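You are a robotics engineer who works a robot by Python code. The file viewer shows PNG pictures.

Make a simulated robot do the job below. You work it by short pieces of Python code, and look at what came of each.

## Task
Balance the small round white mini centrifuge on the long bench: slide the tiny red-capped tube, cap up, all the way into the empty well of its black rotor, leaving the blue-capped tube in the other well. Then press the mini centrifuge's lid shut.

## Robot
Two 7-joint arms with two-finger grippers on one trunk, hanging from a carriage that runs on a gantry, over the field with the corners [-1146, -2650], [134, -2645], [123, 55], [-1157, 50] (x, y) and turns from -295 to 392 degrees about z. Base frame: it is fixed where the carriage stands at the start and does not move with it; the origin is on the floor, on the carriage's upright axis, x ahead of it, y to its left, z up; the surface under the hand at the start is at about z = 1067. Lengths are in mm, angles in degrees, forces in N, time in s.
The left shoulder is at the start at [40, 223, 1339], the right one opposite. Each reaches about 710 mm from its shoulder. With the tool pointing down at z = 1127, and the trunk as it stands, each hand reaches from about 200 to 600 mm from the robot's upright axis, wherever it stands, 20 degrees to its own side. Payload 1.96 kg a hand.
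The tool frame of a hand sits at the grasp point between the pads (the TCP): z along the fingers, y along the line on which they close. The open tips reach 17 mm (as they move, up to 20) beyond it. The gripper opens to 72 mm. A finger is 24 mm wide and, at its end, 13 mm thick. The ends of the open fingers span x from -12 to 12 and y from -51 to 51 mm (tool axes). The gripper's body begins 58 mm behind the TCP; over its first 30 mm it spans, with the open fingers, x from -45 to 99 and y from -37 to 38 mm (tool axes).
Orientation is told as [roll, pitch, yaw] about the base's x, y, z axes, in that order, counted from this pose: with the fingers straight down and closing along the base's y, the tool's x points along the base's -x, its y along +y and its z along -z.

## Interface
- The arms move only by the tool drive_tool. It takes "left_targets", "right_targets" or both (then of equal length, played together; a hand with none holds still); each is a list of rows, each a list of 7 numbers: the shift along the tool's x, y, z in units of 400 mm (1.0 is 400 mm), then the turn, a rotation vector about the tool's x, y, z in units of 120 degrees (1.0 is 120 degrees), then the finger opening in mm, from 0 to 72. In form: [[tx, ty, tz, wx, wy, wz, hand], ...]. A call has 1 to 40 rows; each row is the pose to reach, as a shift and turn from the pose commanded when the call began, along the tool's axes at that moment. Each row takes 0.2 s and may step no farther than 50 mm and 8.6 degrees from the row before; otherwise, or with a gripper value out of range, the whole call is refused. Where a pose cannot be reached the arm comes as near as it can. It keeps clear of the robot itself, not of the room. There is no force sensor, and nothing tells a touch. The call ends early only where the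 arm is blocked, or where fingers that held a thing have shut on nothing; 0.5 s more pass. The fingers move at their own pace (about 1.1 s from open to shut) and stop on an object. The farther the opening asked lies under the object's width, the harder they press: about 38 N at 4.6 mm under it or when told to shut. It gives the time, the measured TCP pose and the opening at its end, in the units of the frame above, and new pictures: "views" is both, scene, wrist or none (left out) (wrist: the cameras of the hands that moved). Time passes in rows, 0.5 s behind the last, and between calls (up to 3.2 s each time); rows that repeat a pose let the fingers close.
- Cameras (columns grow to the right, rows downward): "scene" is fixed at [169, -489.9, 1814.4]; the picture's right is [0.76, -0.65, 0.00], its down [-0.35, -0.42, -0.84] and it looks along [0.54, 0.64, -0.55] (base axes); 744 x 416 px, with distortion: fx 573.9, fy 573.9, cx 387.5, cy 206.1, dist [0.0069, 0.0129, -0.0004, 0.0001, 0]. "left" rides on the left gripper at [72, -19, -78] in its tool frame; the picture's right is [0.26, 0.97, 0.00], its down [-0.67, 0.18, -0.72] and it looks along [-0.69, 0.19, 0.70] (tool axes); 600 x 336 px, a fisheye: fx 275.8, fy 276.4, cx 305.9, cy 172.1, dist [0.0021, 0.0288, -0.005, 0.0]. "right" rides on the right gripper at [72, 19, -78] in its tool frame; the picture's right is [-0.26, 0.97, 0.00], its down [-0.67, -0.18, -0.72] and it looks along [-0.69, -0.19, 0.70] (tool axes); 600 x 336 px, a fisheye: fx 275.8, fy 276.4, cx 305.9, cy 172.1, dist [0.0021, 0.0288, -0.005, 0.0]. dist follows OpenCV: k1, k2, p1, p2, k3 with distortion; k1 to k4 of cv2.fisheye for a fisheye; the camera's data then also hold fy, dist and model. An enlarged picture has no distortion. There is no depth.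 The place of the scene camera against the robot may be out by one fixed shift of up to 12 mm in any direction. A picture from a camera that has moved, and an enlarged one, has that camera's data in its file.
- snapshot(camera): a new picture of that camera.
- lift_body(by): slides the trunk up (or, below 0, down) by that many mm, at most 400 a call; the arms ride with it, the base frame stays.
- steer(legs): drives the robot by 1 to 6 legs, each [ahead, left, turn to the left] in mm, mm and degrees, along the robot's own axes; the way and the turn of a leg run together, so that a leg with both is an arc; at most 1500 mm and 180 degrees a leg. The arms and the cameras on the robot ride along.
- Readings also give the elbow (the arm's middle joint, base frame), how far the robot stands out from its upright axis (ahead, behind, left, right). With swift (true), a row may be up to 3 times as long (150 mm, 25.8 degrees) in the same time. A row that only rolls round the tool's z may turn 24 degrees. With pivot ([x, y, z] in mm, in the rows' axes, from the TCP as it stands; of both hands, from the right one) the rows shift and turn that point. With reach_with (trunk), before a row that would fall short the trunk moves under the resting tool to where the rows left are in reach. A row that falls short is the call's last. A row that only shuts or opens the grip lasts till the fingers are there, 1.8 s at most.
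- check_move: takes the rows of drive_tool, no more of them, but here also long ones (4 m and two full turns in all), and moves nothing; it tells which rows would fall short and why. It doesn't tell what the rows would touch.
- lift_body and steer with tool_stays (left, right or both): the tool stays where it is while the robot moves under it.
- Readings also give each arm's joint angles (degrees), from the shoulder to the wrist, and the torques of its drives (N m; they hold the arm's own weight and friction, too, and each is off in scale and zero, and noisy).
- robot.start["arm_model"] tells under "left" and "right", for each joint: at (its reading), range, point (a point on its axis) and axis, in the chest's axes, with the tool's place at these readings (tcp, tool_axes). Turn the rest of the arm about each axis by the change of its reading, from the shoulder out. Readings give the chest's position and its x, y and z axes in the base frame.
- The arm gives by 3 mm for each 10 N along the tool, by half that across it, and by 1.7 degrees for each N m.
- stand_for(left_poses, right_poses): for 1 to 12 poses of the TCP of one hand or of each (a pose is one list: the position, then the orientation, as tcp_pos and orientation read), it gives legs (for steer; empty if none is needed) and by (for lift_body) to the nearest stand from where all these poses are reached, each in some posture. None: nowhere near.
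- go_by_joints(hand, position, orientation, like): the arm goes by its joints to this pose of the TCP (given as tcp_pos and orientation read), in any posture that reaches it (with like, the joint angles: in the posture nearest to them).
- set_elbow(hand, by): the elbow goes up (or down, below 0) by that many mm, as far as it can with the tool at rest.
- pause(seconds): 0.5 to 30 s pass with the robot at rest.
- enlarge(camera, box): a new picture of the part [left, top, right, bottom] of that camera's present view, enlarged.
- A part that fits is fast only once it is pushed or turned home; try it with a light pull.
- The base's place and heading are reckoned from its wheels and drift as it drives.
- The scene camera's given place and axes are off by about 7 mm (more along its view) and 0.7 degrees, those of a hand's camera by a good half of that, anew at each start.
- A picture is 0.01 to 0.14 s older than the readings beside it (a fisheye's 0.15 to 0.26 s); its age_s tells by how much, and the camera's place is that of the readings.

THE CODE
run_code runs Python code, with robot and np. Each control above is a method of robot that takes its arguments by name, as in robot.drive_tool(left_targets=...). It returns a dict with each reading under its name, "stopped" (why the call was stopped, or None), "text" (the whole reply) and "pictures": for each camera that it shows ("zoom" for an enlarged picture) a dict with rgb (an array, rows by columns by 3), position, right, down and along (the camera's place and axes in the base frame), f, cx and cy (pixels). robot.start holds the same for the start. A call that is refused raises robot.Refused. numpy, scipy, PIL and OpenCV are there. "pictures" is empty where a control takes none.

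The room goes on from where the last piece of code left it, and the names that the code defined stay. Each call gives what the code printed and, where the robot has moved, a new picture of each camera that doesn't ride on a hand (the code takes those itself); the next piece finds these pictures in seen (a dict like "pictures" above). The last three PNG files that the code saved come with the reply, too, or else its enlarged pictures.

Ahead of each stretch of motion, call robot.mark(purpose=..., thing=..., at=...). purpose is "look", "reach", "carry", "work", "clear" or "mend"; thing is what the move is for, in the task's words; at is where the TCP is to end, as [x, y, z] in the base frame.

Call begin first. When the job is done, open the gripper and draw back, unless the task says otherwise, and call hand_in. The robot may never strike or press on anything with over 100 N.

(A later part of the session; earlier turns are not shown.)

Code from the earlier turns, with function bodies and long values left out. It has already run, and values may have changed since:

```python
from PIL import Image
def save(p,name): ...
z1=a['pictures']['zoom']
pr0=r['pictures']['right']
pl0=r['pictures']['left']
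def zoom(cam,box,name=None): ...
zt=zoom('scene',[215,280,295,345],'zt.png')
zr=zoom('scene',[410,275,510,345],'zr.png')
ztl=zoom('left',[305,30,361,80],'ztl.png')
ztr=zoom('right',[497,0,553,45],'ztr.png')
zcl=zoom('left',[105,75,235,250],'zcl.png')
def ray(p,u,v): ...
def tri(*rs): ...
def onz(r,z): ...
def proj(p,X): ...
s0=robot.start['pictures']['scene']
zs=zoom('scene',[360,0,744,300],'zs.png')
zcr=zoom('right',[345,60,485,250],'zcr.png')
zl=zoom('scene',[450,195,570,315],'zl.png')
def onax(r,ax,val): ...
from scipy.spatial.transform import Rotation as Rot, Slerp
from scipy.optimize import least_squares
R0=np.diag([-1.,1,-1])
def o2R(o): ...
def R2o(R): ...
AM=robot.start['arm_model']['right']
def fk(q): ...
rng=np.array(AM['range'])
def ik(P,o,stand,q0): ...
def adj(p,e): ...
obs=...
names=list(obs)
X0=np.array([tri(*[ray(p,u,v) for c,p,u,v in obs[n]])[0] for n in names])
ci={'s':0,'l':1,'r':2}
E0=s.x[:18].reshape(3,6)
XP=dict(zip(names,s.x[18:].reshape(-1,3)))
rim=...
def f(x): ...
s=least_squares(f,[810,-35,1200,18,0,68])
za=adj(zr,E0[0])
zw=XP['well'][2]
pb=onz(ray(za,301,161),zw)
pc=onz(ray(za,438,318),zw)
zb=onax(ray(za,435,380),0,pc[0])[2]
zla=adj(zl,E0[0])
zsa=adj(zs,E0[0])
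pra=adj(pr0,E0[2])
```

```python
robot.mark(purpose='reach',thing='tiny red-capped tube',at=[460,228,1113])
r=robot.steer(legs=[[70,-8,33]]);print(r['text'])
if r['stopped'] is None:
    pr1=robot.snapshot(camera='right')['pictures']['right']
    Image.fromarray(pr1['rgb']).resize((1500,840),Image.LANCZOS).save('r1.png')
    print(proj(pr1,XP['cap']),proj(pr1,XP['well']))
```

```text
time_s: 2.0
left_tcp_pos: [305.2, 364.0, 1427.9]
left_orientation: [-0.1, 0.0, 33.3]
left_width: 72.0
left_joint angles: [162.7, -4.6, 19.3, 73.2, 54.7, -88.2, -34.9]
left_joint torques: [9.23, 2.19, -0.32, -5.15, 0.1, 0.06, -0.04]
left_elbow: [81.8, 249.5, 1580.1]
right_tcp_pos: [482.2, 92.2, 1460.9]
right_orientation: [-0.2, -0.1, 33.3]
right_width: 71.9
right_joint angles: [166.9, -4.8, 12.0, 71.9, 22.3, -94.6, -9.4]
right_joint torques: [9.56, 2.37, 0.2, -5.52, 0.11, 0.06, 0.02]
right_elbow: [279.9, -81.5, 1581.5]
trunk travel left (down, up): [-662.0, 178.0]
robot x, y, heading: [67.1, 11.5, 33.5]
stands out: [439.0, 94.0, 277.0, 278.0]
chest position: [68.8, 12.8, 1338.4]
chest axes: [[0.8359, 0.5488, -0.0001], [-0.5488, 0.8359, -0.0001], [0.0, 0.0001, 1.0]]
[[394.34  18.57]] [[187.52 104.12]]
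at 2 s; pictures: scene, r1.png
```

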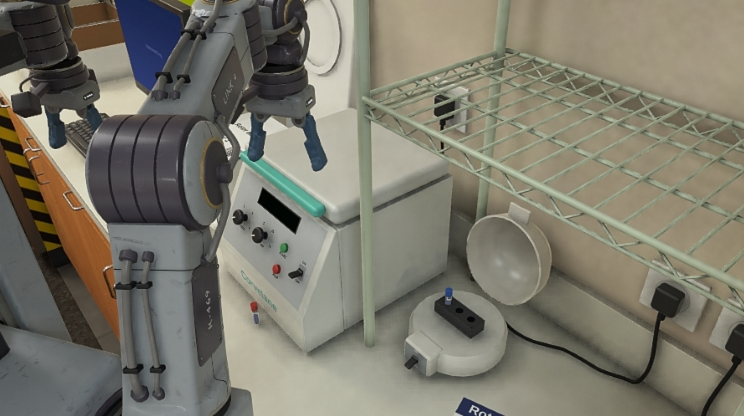

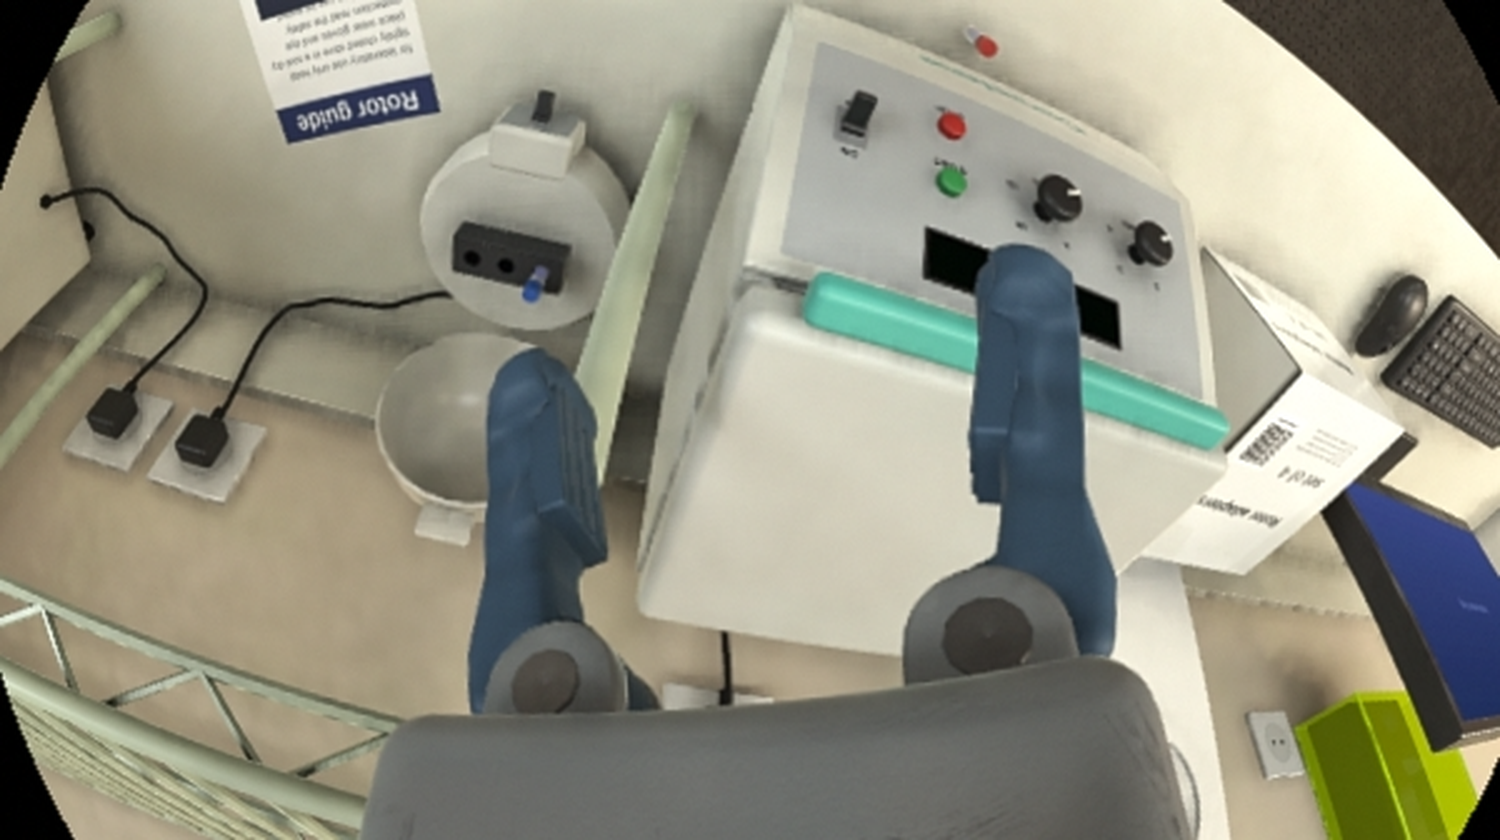

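```python
b_t=zoom('right',[369,0,419,40],'a.png')
b_r=zoom('right',[175,75,235,130],'b.png')
b_c=zoom('right',[140,25,290,225],'c.png')
print(seen['scene']['position'])
```

```text
[ 169.  -489.9 1814.4]
at 2 s; pictures: a.png, b.png, c.png
```

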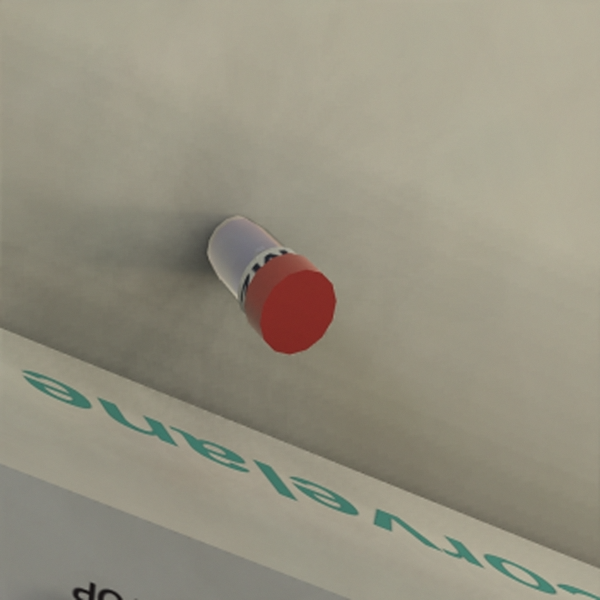

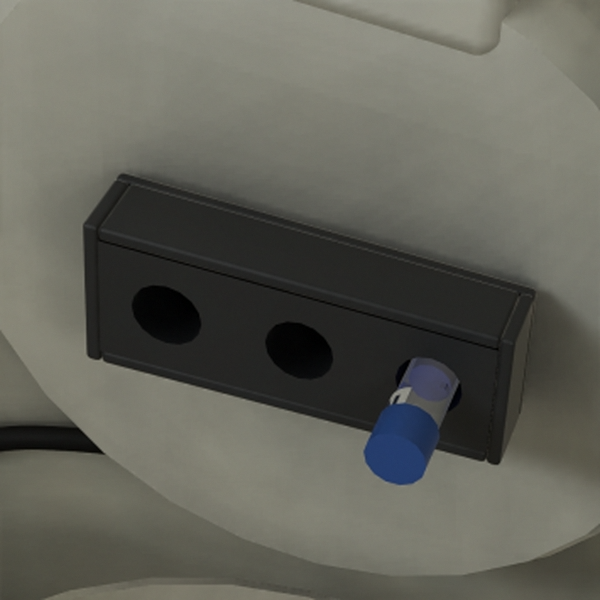

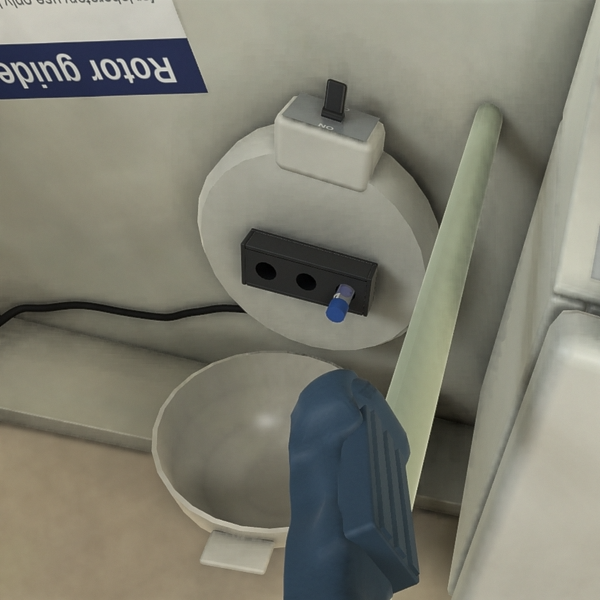

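```python
print('cap',onz(ray(b_t,298,311),1111.7),'base',onz(ray(b_t,236,247),1067))
print('well',onz(ray(b_r,167,314),1141.7),onz(ray(b_r,299,350),1141.7))
for z in (1070,1075,1080,1085):
    print(z,onz(ray(adj(ztl,E0[1]),300,400),z),onz(ray(adj(zt,E0[0]),450,208),z),onz(ray(b_t,300,448),z),onz(ray(adj(ztr,E0[2]),300,318),z))
from scipy.interpolate import PchipInterpolator
state={'P':np.array(r['right_tcp_pos']),'R':o2R(r['right_orientation']),'w':72.}
def rows_for(poses):
    P0,Rc=state['P'],state['R']
    return [list(map(float,np.r_[Rc.T@(P-P0)/400,np.degrees(Rot.from_matrix(Rc.T@R).as_rotvec())/120,w])) for P,R,w in poses]
def path(wps,step=35,ang=6,nmin=1,ease=True):
    W=np.array([np.r_[state['P'],R2o(state['R']),state['w']]]+[np.r_[p,o,w] for p,o,w in wps],float)
    d=[max(np.linalg.norm(b[:3]-a[:3])/step,np.degrees(Rot.from_matrix(o2R(a[3:6]).T@o2R(b[3:6])).magnitude())/ang,1e-3) for a,b in zip(W[:-1],W[1:])]
    s=np.r_[0,np.cumsum(d)];n=max(nmin,int(np.ceil(s[-1]))+(1 if ease and s[-1]>2 else 0))
    v=np.ones(n)
    if ease and n>3: v[0]=v[-1]=.5
    t=np.cumsum(v)/v.sum()*s[-1]
    V=PchipInterpolator(s,W)(np.minimum(t,s[-1]))
    return [(x[:3],o2R(x[3:6]),float(np.clip(x[6],0,72))) for x in V]
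def show(r):
    print('stopped',r['stopped'])
    for k in('time_s','right_tcp_pos','right_orientation','right_width','right_joint angles','right_joint torques','right_elbow','chest position'): print(k,r[k])
def go(poses):
    r=robot.drive_tool(right_targets=rows_for(poses))
    if r['stopped'] is None: state.update(P=np.array(poses[-1][0]),R=poses[-1][1],w=poses[-1][2]); show(r)
    else: state.update(P=np.array(r['right_tcp_pos']),R=o2R(r['right_orientation'])); print(r['text'])
    return r
def chk(poses): 
    t=robot.check_move(right_targets=rows_for(poses)); print(t['text']); return t
```

```text
cap [ 465.02  230.87 1111.7 ] base [ 465.33  231.61 1067.  ]
well [ 701.74  -55.47 1141.7 ] [ 702.    -29.73 1141.7 ]
1070 [ 489.96  239.47 1070.  ] [ 491.06  236.71 1070.  ] [ 489.44  259.76 1070.  ] [ 490.    260.24 1070.  ]
1075 [ 488.03  238.39 1075.  ] [ 488.86  231.79 1075.  ] [ 488.62  257.72 1075.  ] [ 488.17  255.96 1075.  ]
1080 [ 486.1   237.31 1080.  ] [ 486.66  226.88 1080.  ] [ 487.8   255.68 1080.  ] [ 486.35  251.68 1080.  ]
1085 [ 484.17  236.23 1085.  ] [ 484.46  221.96 1085.  ] [ 486.99  253.65 1085.  ] [ 484.52  247.4  1085.  ]
at 2 s; pictures: none, as the robot has not moved
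```

```python
robot.mark(purpose='reach',thing='tiny red-capped tube',at=[460,231,1112])
r=robot.lift_body(by=-75);show(r)
state.update(P=np.array(r['right_tcp_pos']),R=o2R(r['right_orientation']))
ps=path([((445,185,1265),(0,-20,14),48),((432,231,1152),(0,-35,0),30)],step=40)
t=chk(ps);print(len(ps),t.keys())
```

```text
stopped None
time_s 3.6
right_tcp_pos [483.3, 92.3, 1386.6]
right_orientation [-0.2, -0.1, 33.3]
right_width 71.9
right_joint angles [166.8, -4.8, 12.0, 71.7, 22.4, -94.7, -9.6]
right_joint torques [8.62, 2.49, 0.14, -5.44, 0.09, 0.06, 0.03]
right_elbow [278.3, -83.0, 1511.0]
chest position [67.5, 12.4, 1264.8]
every row is in reach
10 dict_keys(['stopped', 'text', 'every row is in reach', 'pictures'])
at 4 s; pictures: scene
```

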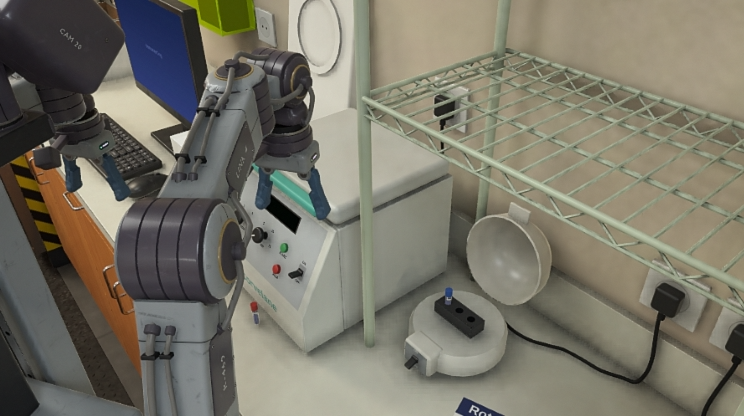

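```python
c_t=zoom('right',[385,5,435,50]); c_r=zoom('right',[160,85,230,150])
r=go(ps)
pr2=robot.snapshot(camera='right')['pictures']['right']
Image.fromarray(pr2['rgb']).resize((1500,840),Image.LANCZOS).save('r1.png')
uv=proj(pr2,[465,231,1090])[0];print(uv)
d_t=zoom('right',[int(uv[0]-55),int(uv[1]-55),int(uv[0]+55),int(uv[1]+55)],'a.png')
print(proj(d_t,[[465,231,1111.7],[465,231,1067]]))
save(c_t,'b.png')
```

```text
stopped None
time_s 6.6
right_tcp_pos [428.8, 230.5, 1153.0]
right_orientation [-0.1, -34.6, -0.1]
right_width 30.2
right_joint angles [136.9, -19.2, 55.4, 87.1, 69.2, -22.4, 39.5]
right_joint torques [9.97, 5.5, 2.0, -3.97, 0.69, 0.48, 0.04]
right_elbow [308.5, 32.9, 1427.8]
chest position [67.5, 12.3, 1265.3]
[303.79  69.85]
[[332.06 498.07]
 [278.53 166.62]]
at 7 s; pictures: scene, r1.png, a.png, b.png
```

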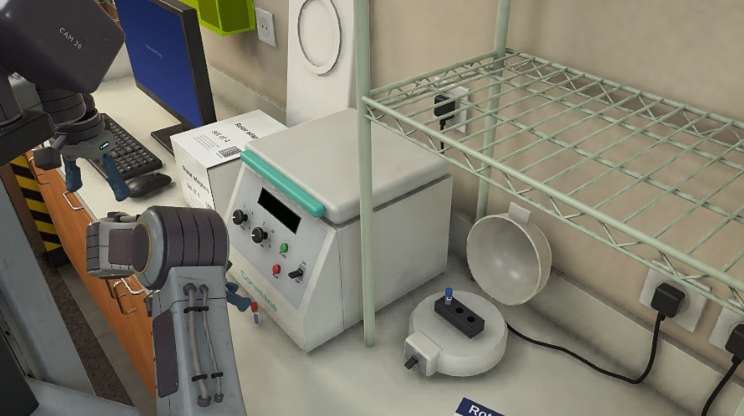

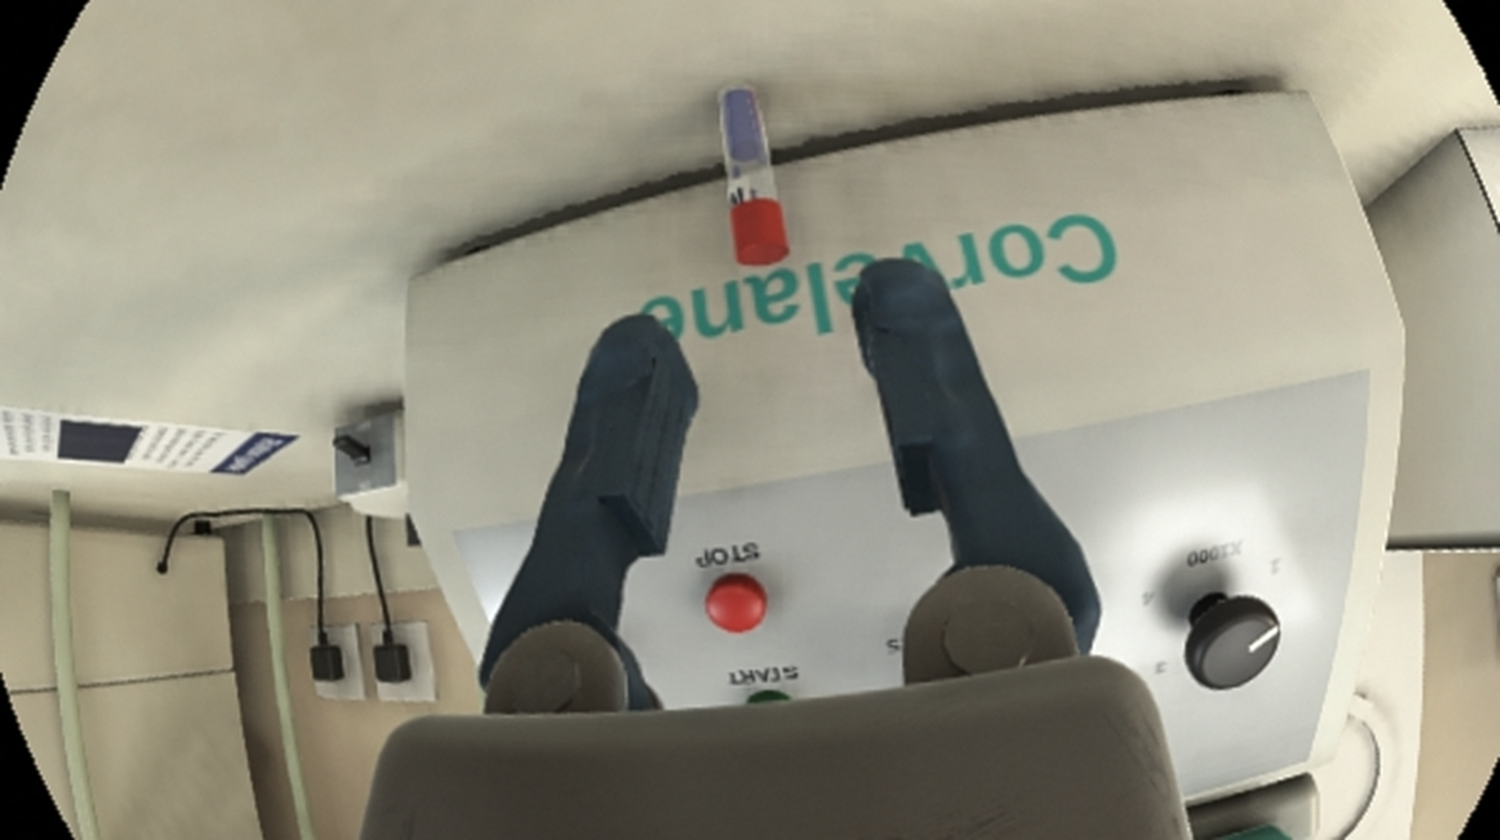

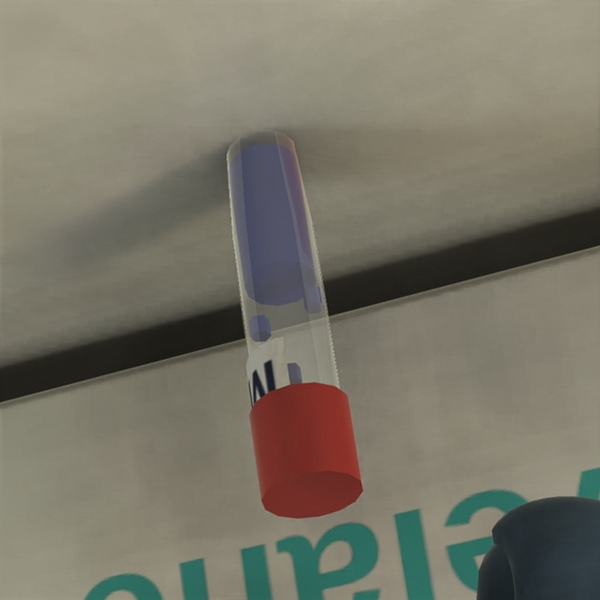

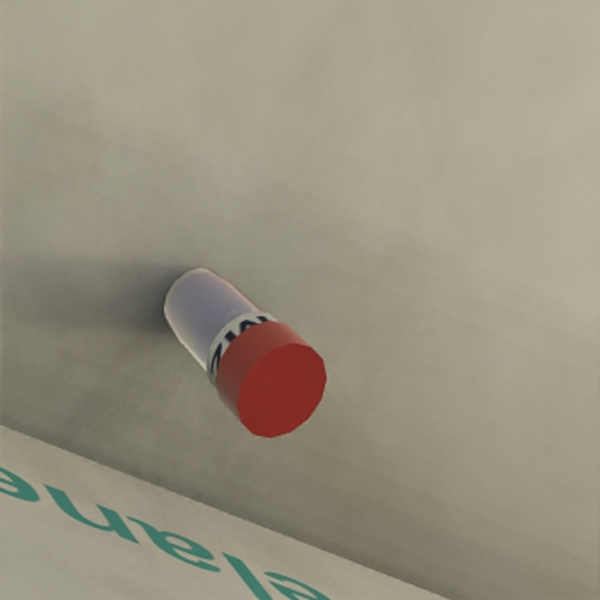

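```python
f_l=zoom('right',[200,115,320,235],'a.png')
f_r=zoom('right',[310,95,430,215],'b.png')
s_t=zoom('scene',[200,270,290,340],'c.png')
print(tri(ray(d_t,312,494),ray(c_t,282,390)),tri(ray(d_t,312,494),ray(b_t,298,311)))
print(tri(ray(d_t,262,157),ray(c_t,200,307)))
print(pr2['position'],pr2['along'])
```

```text
(array([ 461.95,  230.96, 1113.23]), array([2., 2.])) (array([ 464.65,  229.83, 1111.37]), array([1.15, 1.15]))
(array([ 461.94,  231.77, 1069.3 ]), array([2.46, 2.46]))
[ 326.2  250.4 1176. ] [ 0.96 -0.19 -0.18]
at 7 s; pictures: a.png, b.png, c.png
```

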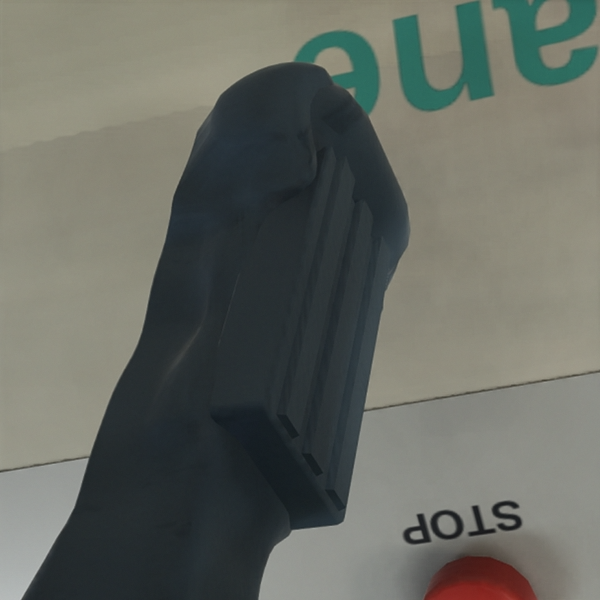

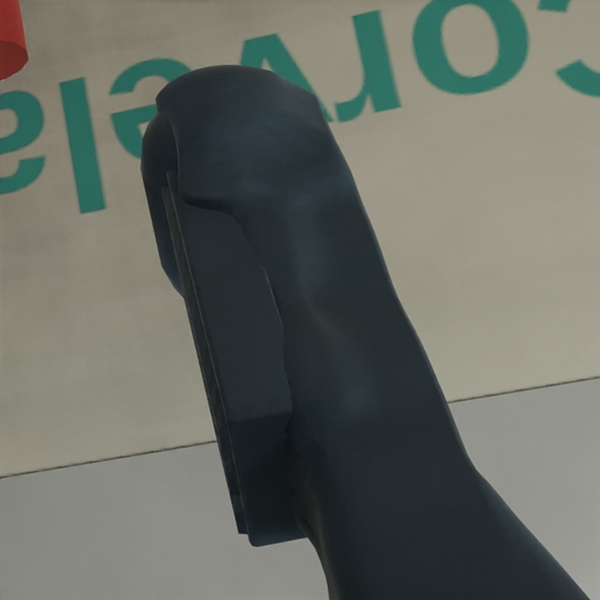

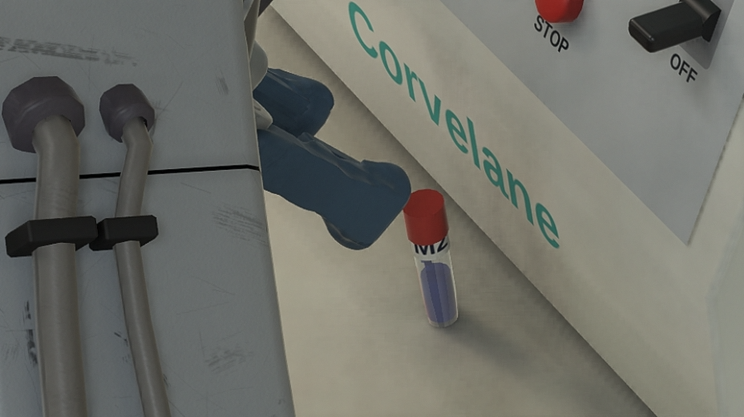

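```python
def intool(p,r):
    P=np.array(r['right_tcp_pos']);R=o2R(r['right_orientation']);q=dict(p)
    q['position']=R.T@(np.array(p['position'])-P)
    for k in('right','down','along'): q[k]=R.T@np.array(p[k])
    return q
r_pre=r
fl=intool(f_l,r);fr=intool(f_r,r);print(fl['position'],fl['along'])
def mirror(rr): 
    m=np.array([1,-1,1]);return rr[0]*m,rr[1]*m
for nm,a,b in [('rib front +x',(334,149),(163,187)),('rib back -x',(346,508),(238,532)),('pad back +x',(270,408),(233,420)),('pad back -x',(343,523),(251,545)),('pad root',(212,412),(292,412)),('tip',(325,72),(157,98))]:
    print(nm,tri(ray(fl,*a),mirror(ray(fr,*b))))
pt=intool(pr2,r)
print('knuckle',tri(ray(pt,546/2.5,683/2.5),mirror(ray(pt,988/2.5,635/2.5))))
# range of cap from its width
o,d1=ray(d_t,261,502);_,d2=ray(d_t,363,487);a=np.arccos(d1@d2);print(a,6.15/np.sin(a/2), np.linalg.norm(np.array([463,230,1112])-o))
for p,u1,u2 in [(c_t,(240,400),(324,380)),(b_t,(261,320),(335,302))]:
    print(np.linalg.norm(onz(ray(p,*u1),1112)-onz(ray(p,*u2),1112)))
# verticality and height
for x in (460,462,464,466): print(onax(ray(d_t,312,494),0,x),onax(ray(d_t,262,157),0,x))
print('face',onax(ray(d_t,300,325),0,488))
```

```text
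[ 71.42  19.59 -77.25] [-0.69 -0.19  0.7 ]
rib front +x (array([  2.32, -17.72,  14.21]), array([0.51, 0.51]))
rib back -x (array([-11.19, -18.69, -15.41]), array([0.01, 0.01]))
pad back +x (array([  1.85, -19.91, -14.88]), array([0.15, 0.15]))
pad back -x (array([-12.73, -19.5 , -15.75]), array([0.01, 0.01]))
pad root (array([  2.85, -24.09, -15.58]), array([0.47, 0.47]))
tip (array([  5.16, -18.64,  23.26]), array([0.09, 0.09]))
knuckle (array([  4.94, -25.6 , -45.53]), array([0.1, 0.1]))
0.07894837941390108 155.83847326598948 152.40209972306812
11.43055726859117
11.838116846600162
[ 460.    229.5  1112.97] [ 460.    229.91 1069.03]
[ 462.    229.18 1112.02] [ 462.    229.6  1067.43]
[ 464.    228.87 1111.08] [ 464.    229.29 1065.83]
[ 466.    228.56 1110.14] [ 466.    228.99 1064.23]
face [ 488.    227.22 1074.37]
at 7 s; pictures: none, as the robot has not moved
```

```python
state['P']=np.array([429.5,230.6,1152.7])
robot.mark(purpose='reach',thing='tiny red-capped tube',at=[460,228.5,1111])
r=go(path([(state['P']+[30.3,-2.1,-41.8],(0,-35,0),27)],step=16))
r_g=r
pr3=robot.snapshot(camera='right')['pictures']['right']
e_t=zoom('right',[235,30,395,190],'a.png')
s_t2=zoom('scene',[200,270,290,340],'c.png')
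```

```text
stopped None
time_s 8.1
right_tcp_pos [459.5, 227.6, 1110.8]
right_orientation [0.4, -34.9, -0.2]
right_width 27.4
right_joint angles [130.0, -18.2, 49.2, 86.5, 64.8, -15.8, 39.9]
right_joint torques [10.84, 5.25, 1.89, -3.69, 0.66, 0.49, 0.05]
right_elbow [330.9, 43.0, 1405.2]
chest position [67.5, 12.4, 1265.3]
at 8 s; pictures: scene, a.png, c.png
```

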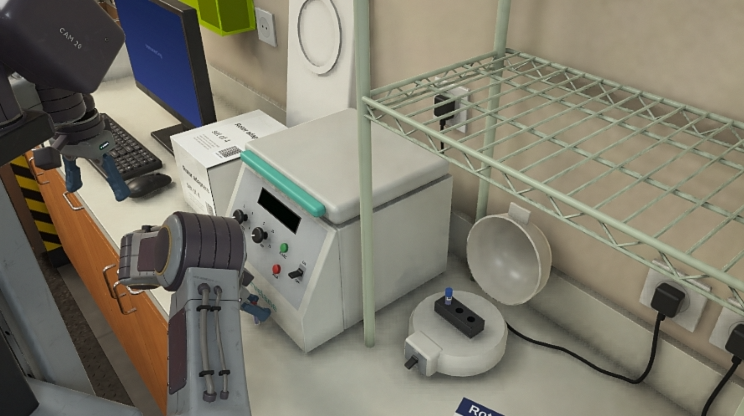

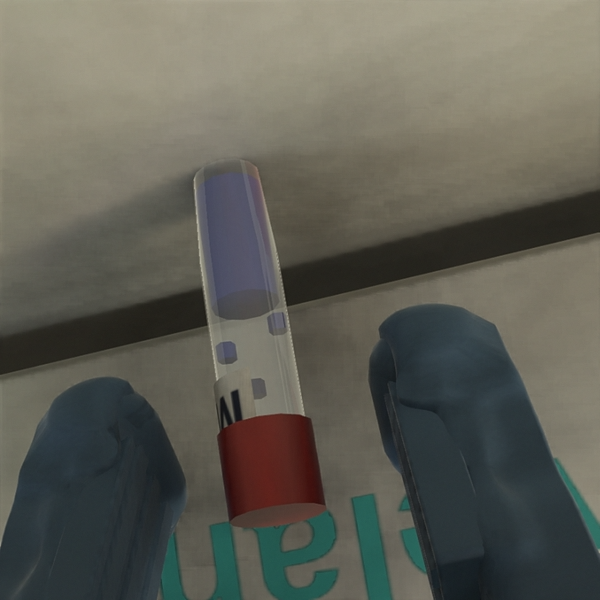

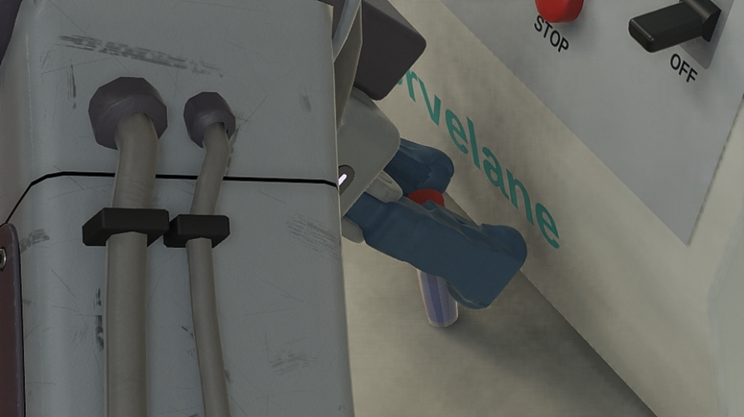

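```python
et=intool(e_t,r_g)
o,d1=ray(e_t,229,521);_,d2=ray(e_t,326,508);a2=np.arccos(d1@d2);print('ang',a2,a,a2/a)
print(tri(ray(d_t,312,494),ray(e_t,278,515)),tri(ray(d_t,262,157),ray(e_t,226,180)))
for D in (11.5,12,12.3):
    rr=ray(et,278,515);print(D,rr[0]+rr[1]*D/2/np.sin(a2/2),[ (lambda q:q[0]+q[1]*D/2/np.sin(aa/2))(ray(p,*uv)) for p,uv,aa in[(e_t,(278,515),a2),(d_t,(312,494),a)]])
print('tip',tri(ray(et,127,383),mirror(ray(et,380,331))))
from PIL import ImageDraw
sa=adj(s_t2,E0[0]);P=np.array(r_g['right_tcp_pos']);R=o2R(r_g['right_orientation'])
im=Image.fromarray(s_t2['rgb']).resize((1488,834),Image.LANCZOS);dr=ImageDraw.Draw(im)
for sg in (1,-1):
  for y in (15,28):
    pts=proj(sa,[P+R@np.array([x,sg*y,z]) for x,z in[(-12,-10),(-12,19.5),(12,19.5),(12,-10)]])*2
    dr.line([tuple(p) for p in pts],fill='yellow')
for X in (XP['cap'],XP['base']):
    u,v=proj(sa,X)[0]*2;dr.ellipse([u-3,v-3,u+3,v+3],fill='lime')
im.save('c.png')
```

```text
ang 0.10679991900642828 0.07894837941390108 1.3527816504821524
(array([ 460.35,  229.67, 1112.84]), array([0.23, 0.23])) (array([ 458.57,  230.28, 1070.22]), array([0.15, 0.15]))
11.5 [-1.7   2.36 -1.37] [array([ 460.11,  229.95, 1112.91]), array([ 456.71,  230.01, 1114.52])]
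12 [-4.88  1.56  1.98] [array([ 464.63,  229.16, 1111.98]), array([ 462.39,  229.12, 1111.84])]
12.3 [-6.79  1.09  3.99] [array([ 467.35,  228.69, 1111.42]), array([ 465.79,  228.59, 1110.24])]
tip (array([  3.31, -17.54,  24.44]), array([0.33, 0.33]))
at 8 s; pictures: c.png
```

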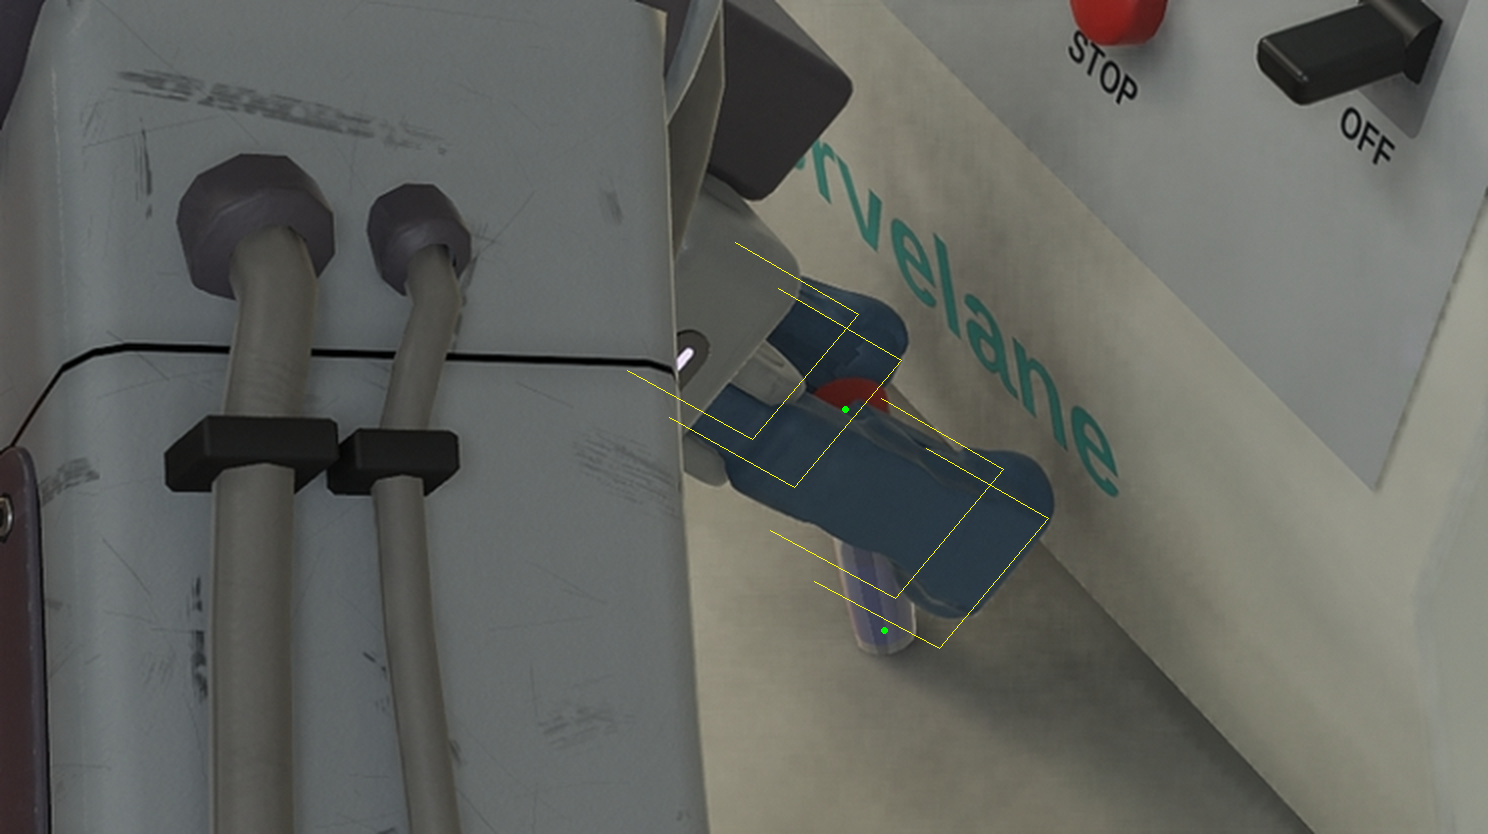

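```python
robot.mark(purpose='reach',thing='tiny red-capped tube',at=[460,228.5,1111])
r=go([(state['P'],state['R'],8.5)])
r_c=r
e_t2=zoom('right',[235,30,395,190],'a.png')
```

```text
stopped None
time_s 8.9
right_tcp_pos [459.6, 227.6, 1110.7]
right_orientation [0.4, -34.9, -0.2]
right_width 10.2
right_joint angles [130.0, -18.1, 49.2, 86.5, 64.8, -15.8, 39.9]
right_joint torques [11.2, 4.75, 2.03, -3.88, 0.74, 0.43, 0.01]
right_elbow [331.7, 40.4, 1405.7]
chest position [67.5, 12.4, 1265.3]
at 9 s; pictures: scene, a.png
```

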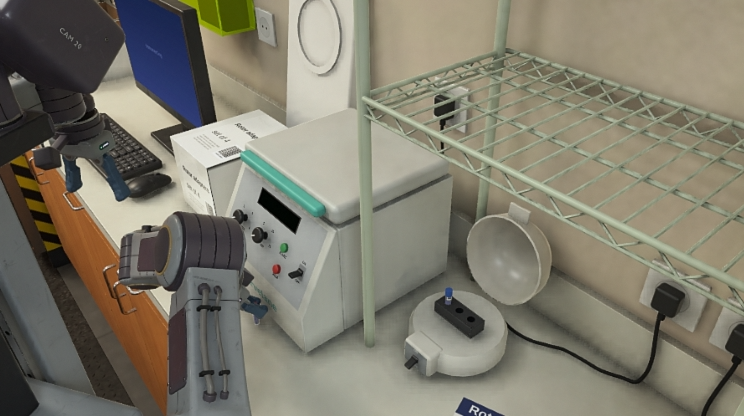

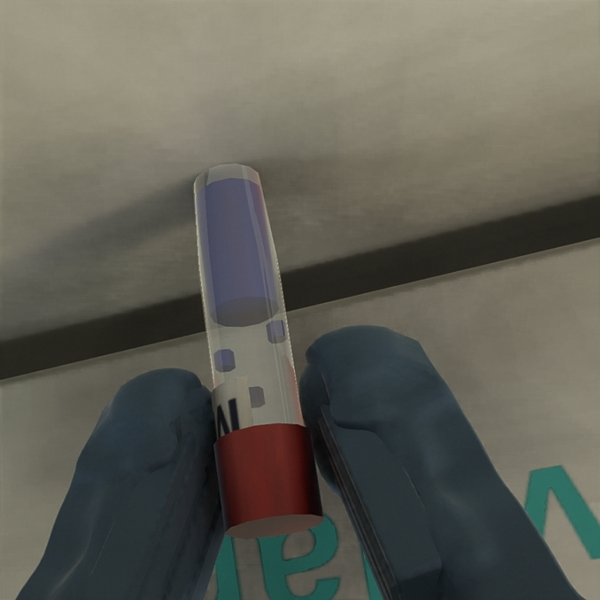

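```python
z=zoom('right',[280,115,350,185]);Image.fromarray((255*(z['rgb']/255.)**0.6).astype('uint8')).save('a.png')
s_t3=zoom('scene',[220,285,290,335],'c.png')
O=(0,-35,0)
ps=path([((456,226,1140),O,8.5),((448,170,1160),O,8.5),((452,70,1170),O,8.5),((505,-20,1185),O,8.5),((590,-55,1205),O,8.5),((660,-57,1208),O,8.5)],step=35)
print(len(ps));t=chk(ps)
```

```text
15
every row is in reach
at 9 s; pictures: scene, a.png, c.png
```

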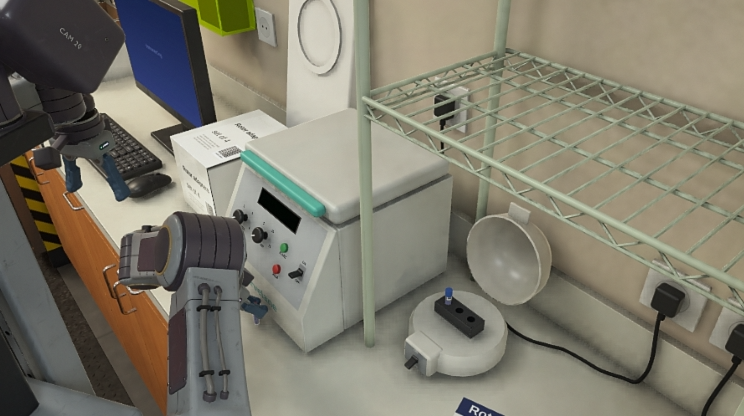

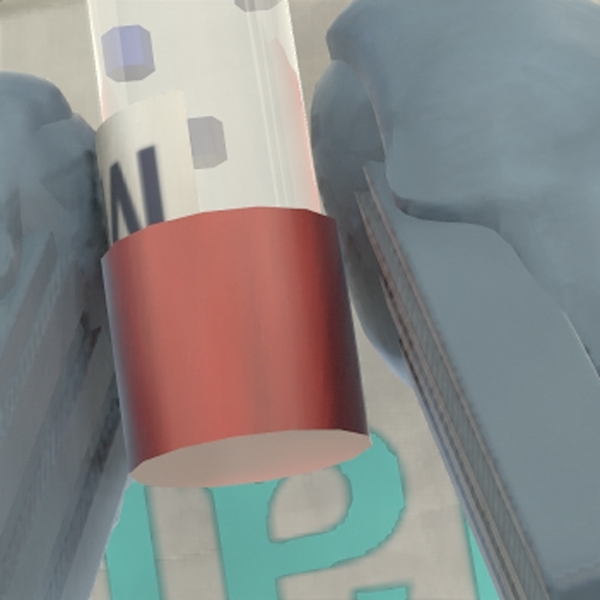

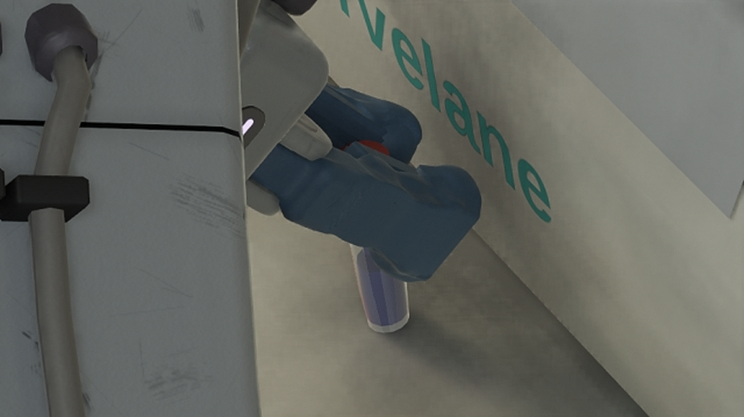

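```python
robot.mark(purpose='carry',thing='tiny red-capped tube',at=[700,-57,1169])
ps=path([((457,228,1142),O,8.5),((448,170,1162),O,8.5),((452,70,1172),O,8.5),((505,-20,1187),O,8.5),((590,-55,1205),O,8.5)],step=35)
r=go(ps);r_m=r
pr4=robot.snapshot(camera='right')['pictures']['right']
Image.fromarray(pr4['rgb']).resize((1500,840),Image.LANCZOS).save('r1.png')
g_t=zoom('right',[235,30,395,190],'a.png')
```

```text
stopped None
time_s 12.1
right_tcp_pos [589.1, -55.2, 1202.6]
right_orientation [0.1, -34.6, 0.1]
right_width 10.2
right_joint angles [159.5, 46.2, 34.3, 121.3, 72.1, -2.3, 1.6]
right_joint torques [8.78, -4.49, 4.66, -3.24, 0.11, 0.61, 0.01]
right_elbow [394.8, -253.1, 1434.1]
chest position [67.5, 12.4, 1265.1]
at 12 s; pictures: scene, r1.png, a.png
```

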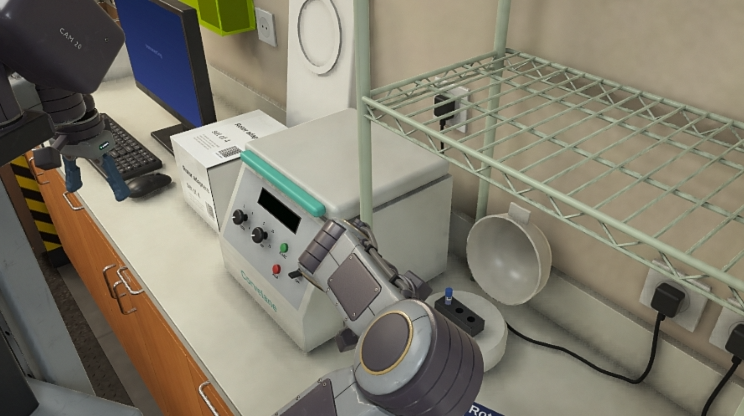

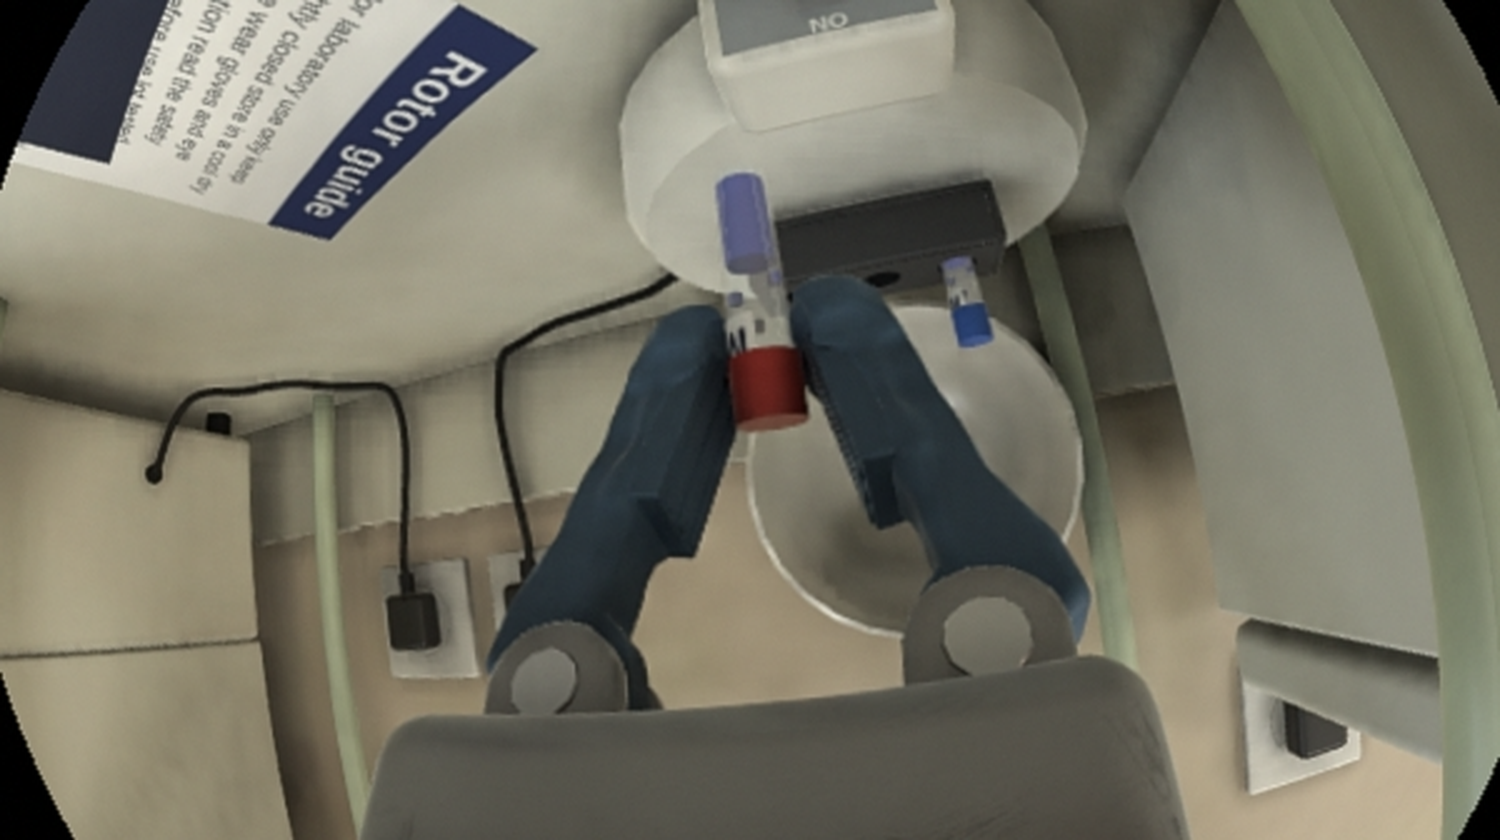

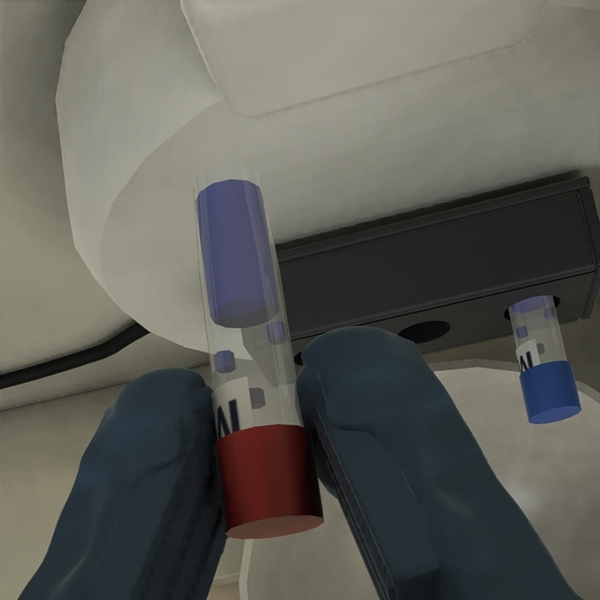

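```python
g_r=zoom('right',[295,55,415,150],'a.png')
for z in (1139,1141.7,1144):
    h=onz(ray(g_t,425,332),z);b=onz(ray(g_t,532,309),z);print(z,h,b,2*h-b,np.linalg.norm(h-b))
print(tri(ray(g_t,425,332),ray(b_r,299,350)))
pl=robot.snapshot(camera='left')['pictures']['left'];save(pl,'l.png');print(proj(pl,XP['well']))
save(c_r,'b.png')
```

```text
1139 [ 715.5   -29.64 1139.  ] [ 716.19   -2.5  1139.  ] [ 714.81  -56.79 1139.  ] 27.151991169736885
1141.7 [ 708.45  -29.85 1141.7 ] [ 709.12   -3.54 1141.7 ] [ 707.78  -56.16 1141.7 ] 26.317021054038804
1144 [ 702.44  -30.02 1144.  ] [ 703.09   -4.42 1144.  ] [ 701.79  -55.62 1144.  ] 25.605750214740482
(array([ 700.06,  -29.57, 1144.68]), array([0.56, 0.56]))
[[-31.56  59.77]]
at 12 s; pictures: a.png, l.png, b.png
```

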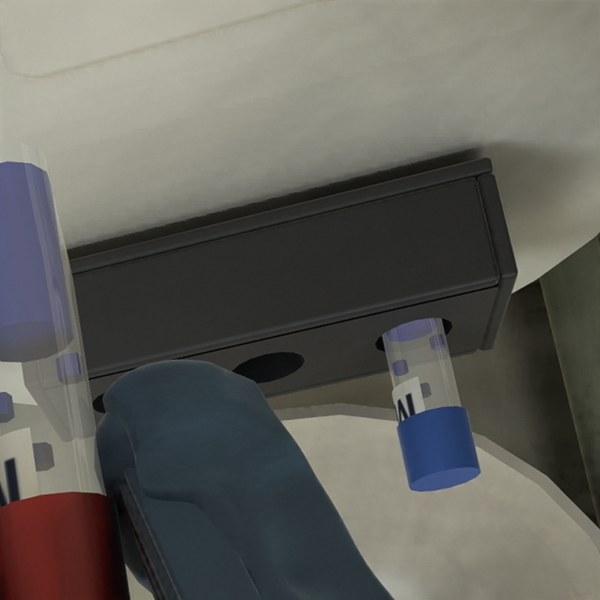

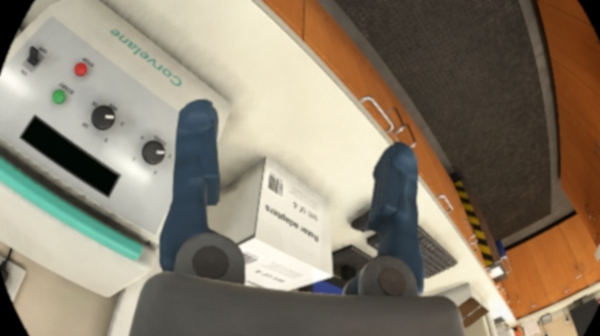

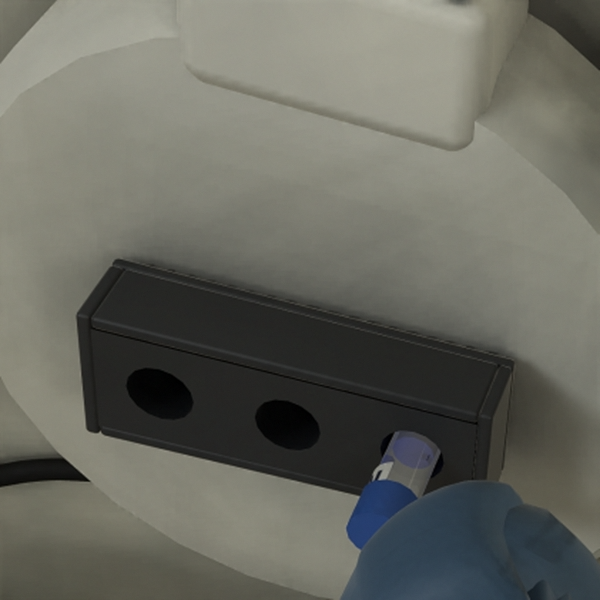

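```python
robot.mark(purpose='carry',thing='tiny red-capped tube',at=[700,-57,1169])
r=go(path([((670,-57,1204),O,8.5),((700,-57.5,1199),O,8.5)],step=28));r_h=r
h_t=zoom('right',[250,15,430,185],'a.png')
h_t2=zoom('right',[255,20,335,100],'b.png')
s_h=zoom('scene',[410,260,520,345],'c.png')
```

```text
stopped None
time_s 13.6
right_tcp_pos [700.4, -58.2, 1196.4]
right_orientation [0.0, -34.6, 0.1]
right_width 10.2
right_joint angles [145.5, 41.1, 29.8, 90.2, 60.1, -5.8, -18.4]
right_joint torques [10.87, -5.3, 4.8, -3.93, -0.39, 0.57, -0.01]
right_elbow [424.1, -213.3, 1418.9]
chest position [67.5, 12.4, 1265.1]
at 14 s; pictures: scene, a.png, b.png, c.png
```

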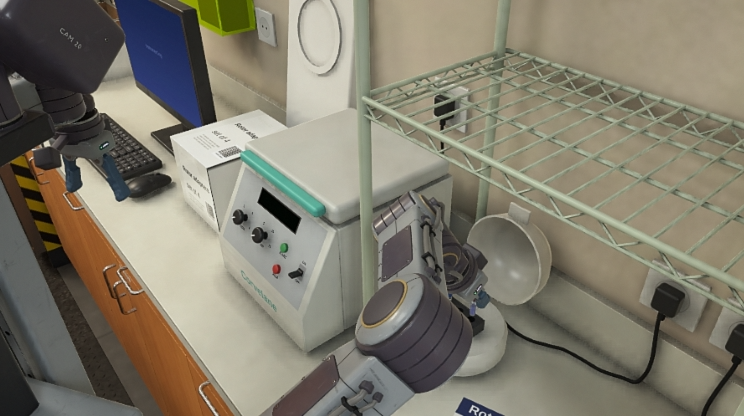

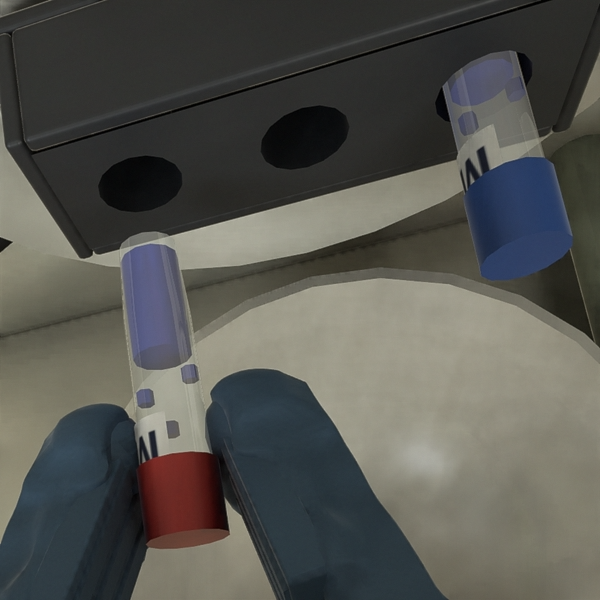

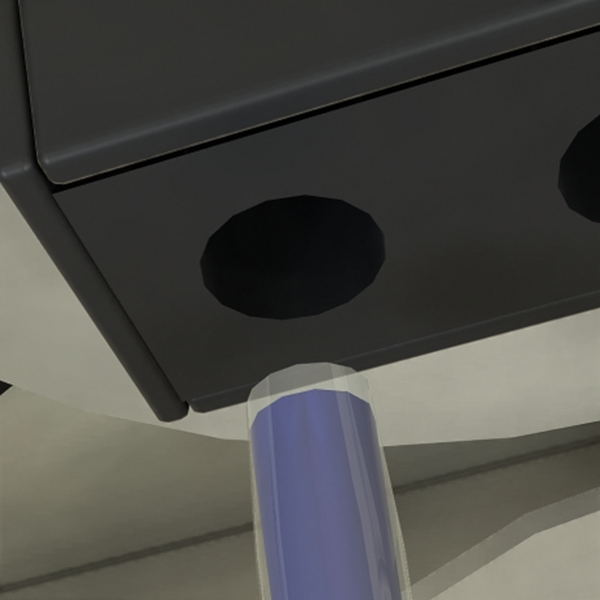

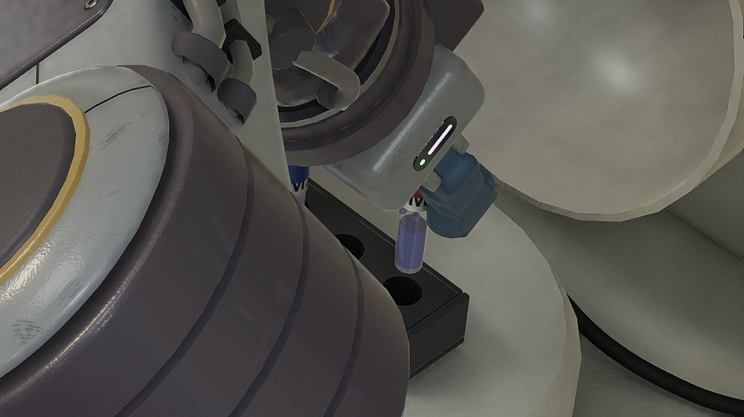

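```python
s_h=zoom('scene',[445,290,500,335])
def crop(p,c,hw,k,name,gam=1):
    u,v=int(c[0]),int(c[1]);im=Image.fromarray((255*(p['rgb']/255.)**gam).astype('uint8')).crop((u-hw,v-hw,u+hw,v+hw)).resize((2*hw*k,2*hw*k),Image.BICUBIC);im.save(name)
    q=dict(p);q['f']=p['f']*k;q['cx']=(p['cx']-(u-hw)+.5)*k-.5;q['cy']=(p['cy']-(v-hw)+.5)*k-.5;q['rgb']=np.array(im);return q
c=proj(adj(s_h,E0[0]),XP['well']+[0,0,18])[0];print(c,s_h['f'])
sc=crop(s_h,c,110,4,'c.png',.7)
print(proj(sc,onz(ray(zr,438,263.5),1141)))
```

```text
[366.92 197.11] 5322.6
[[413.84 738.48]]
at 14 s; pictures: c.png
```

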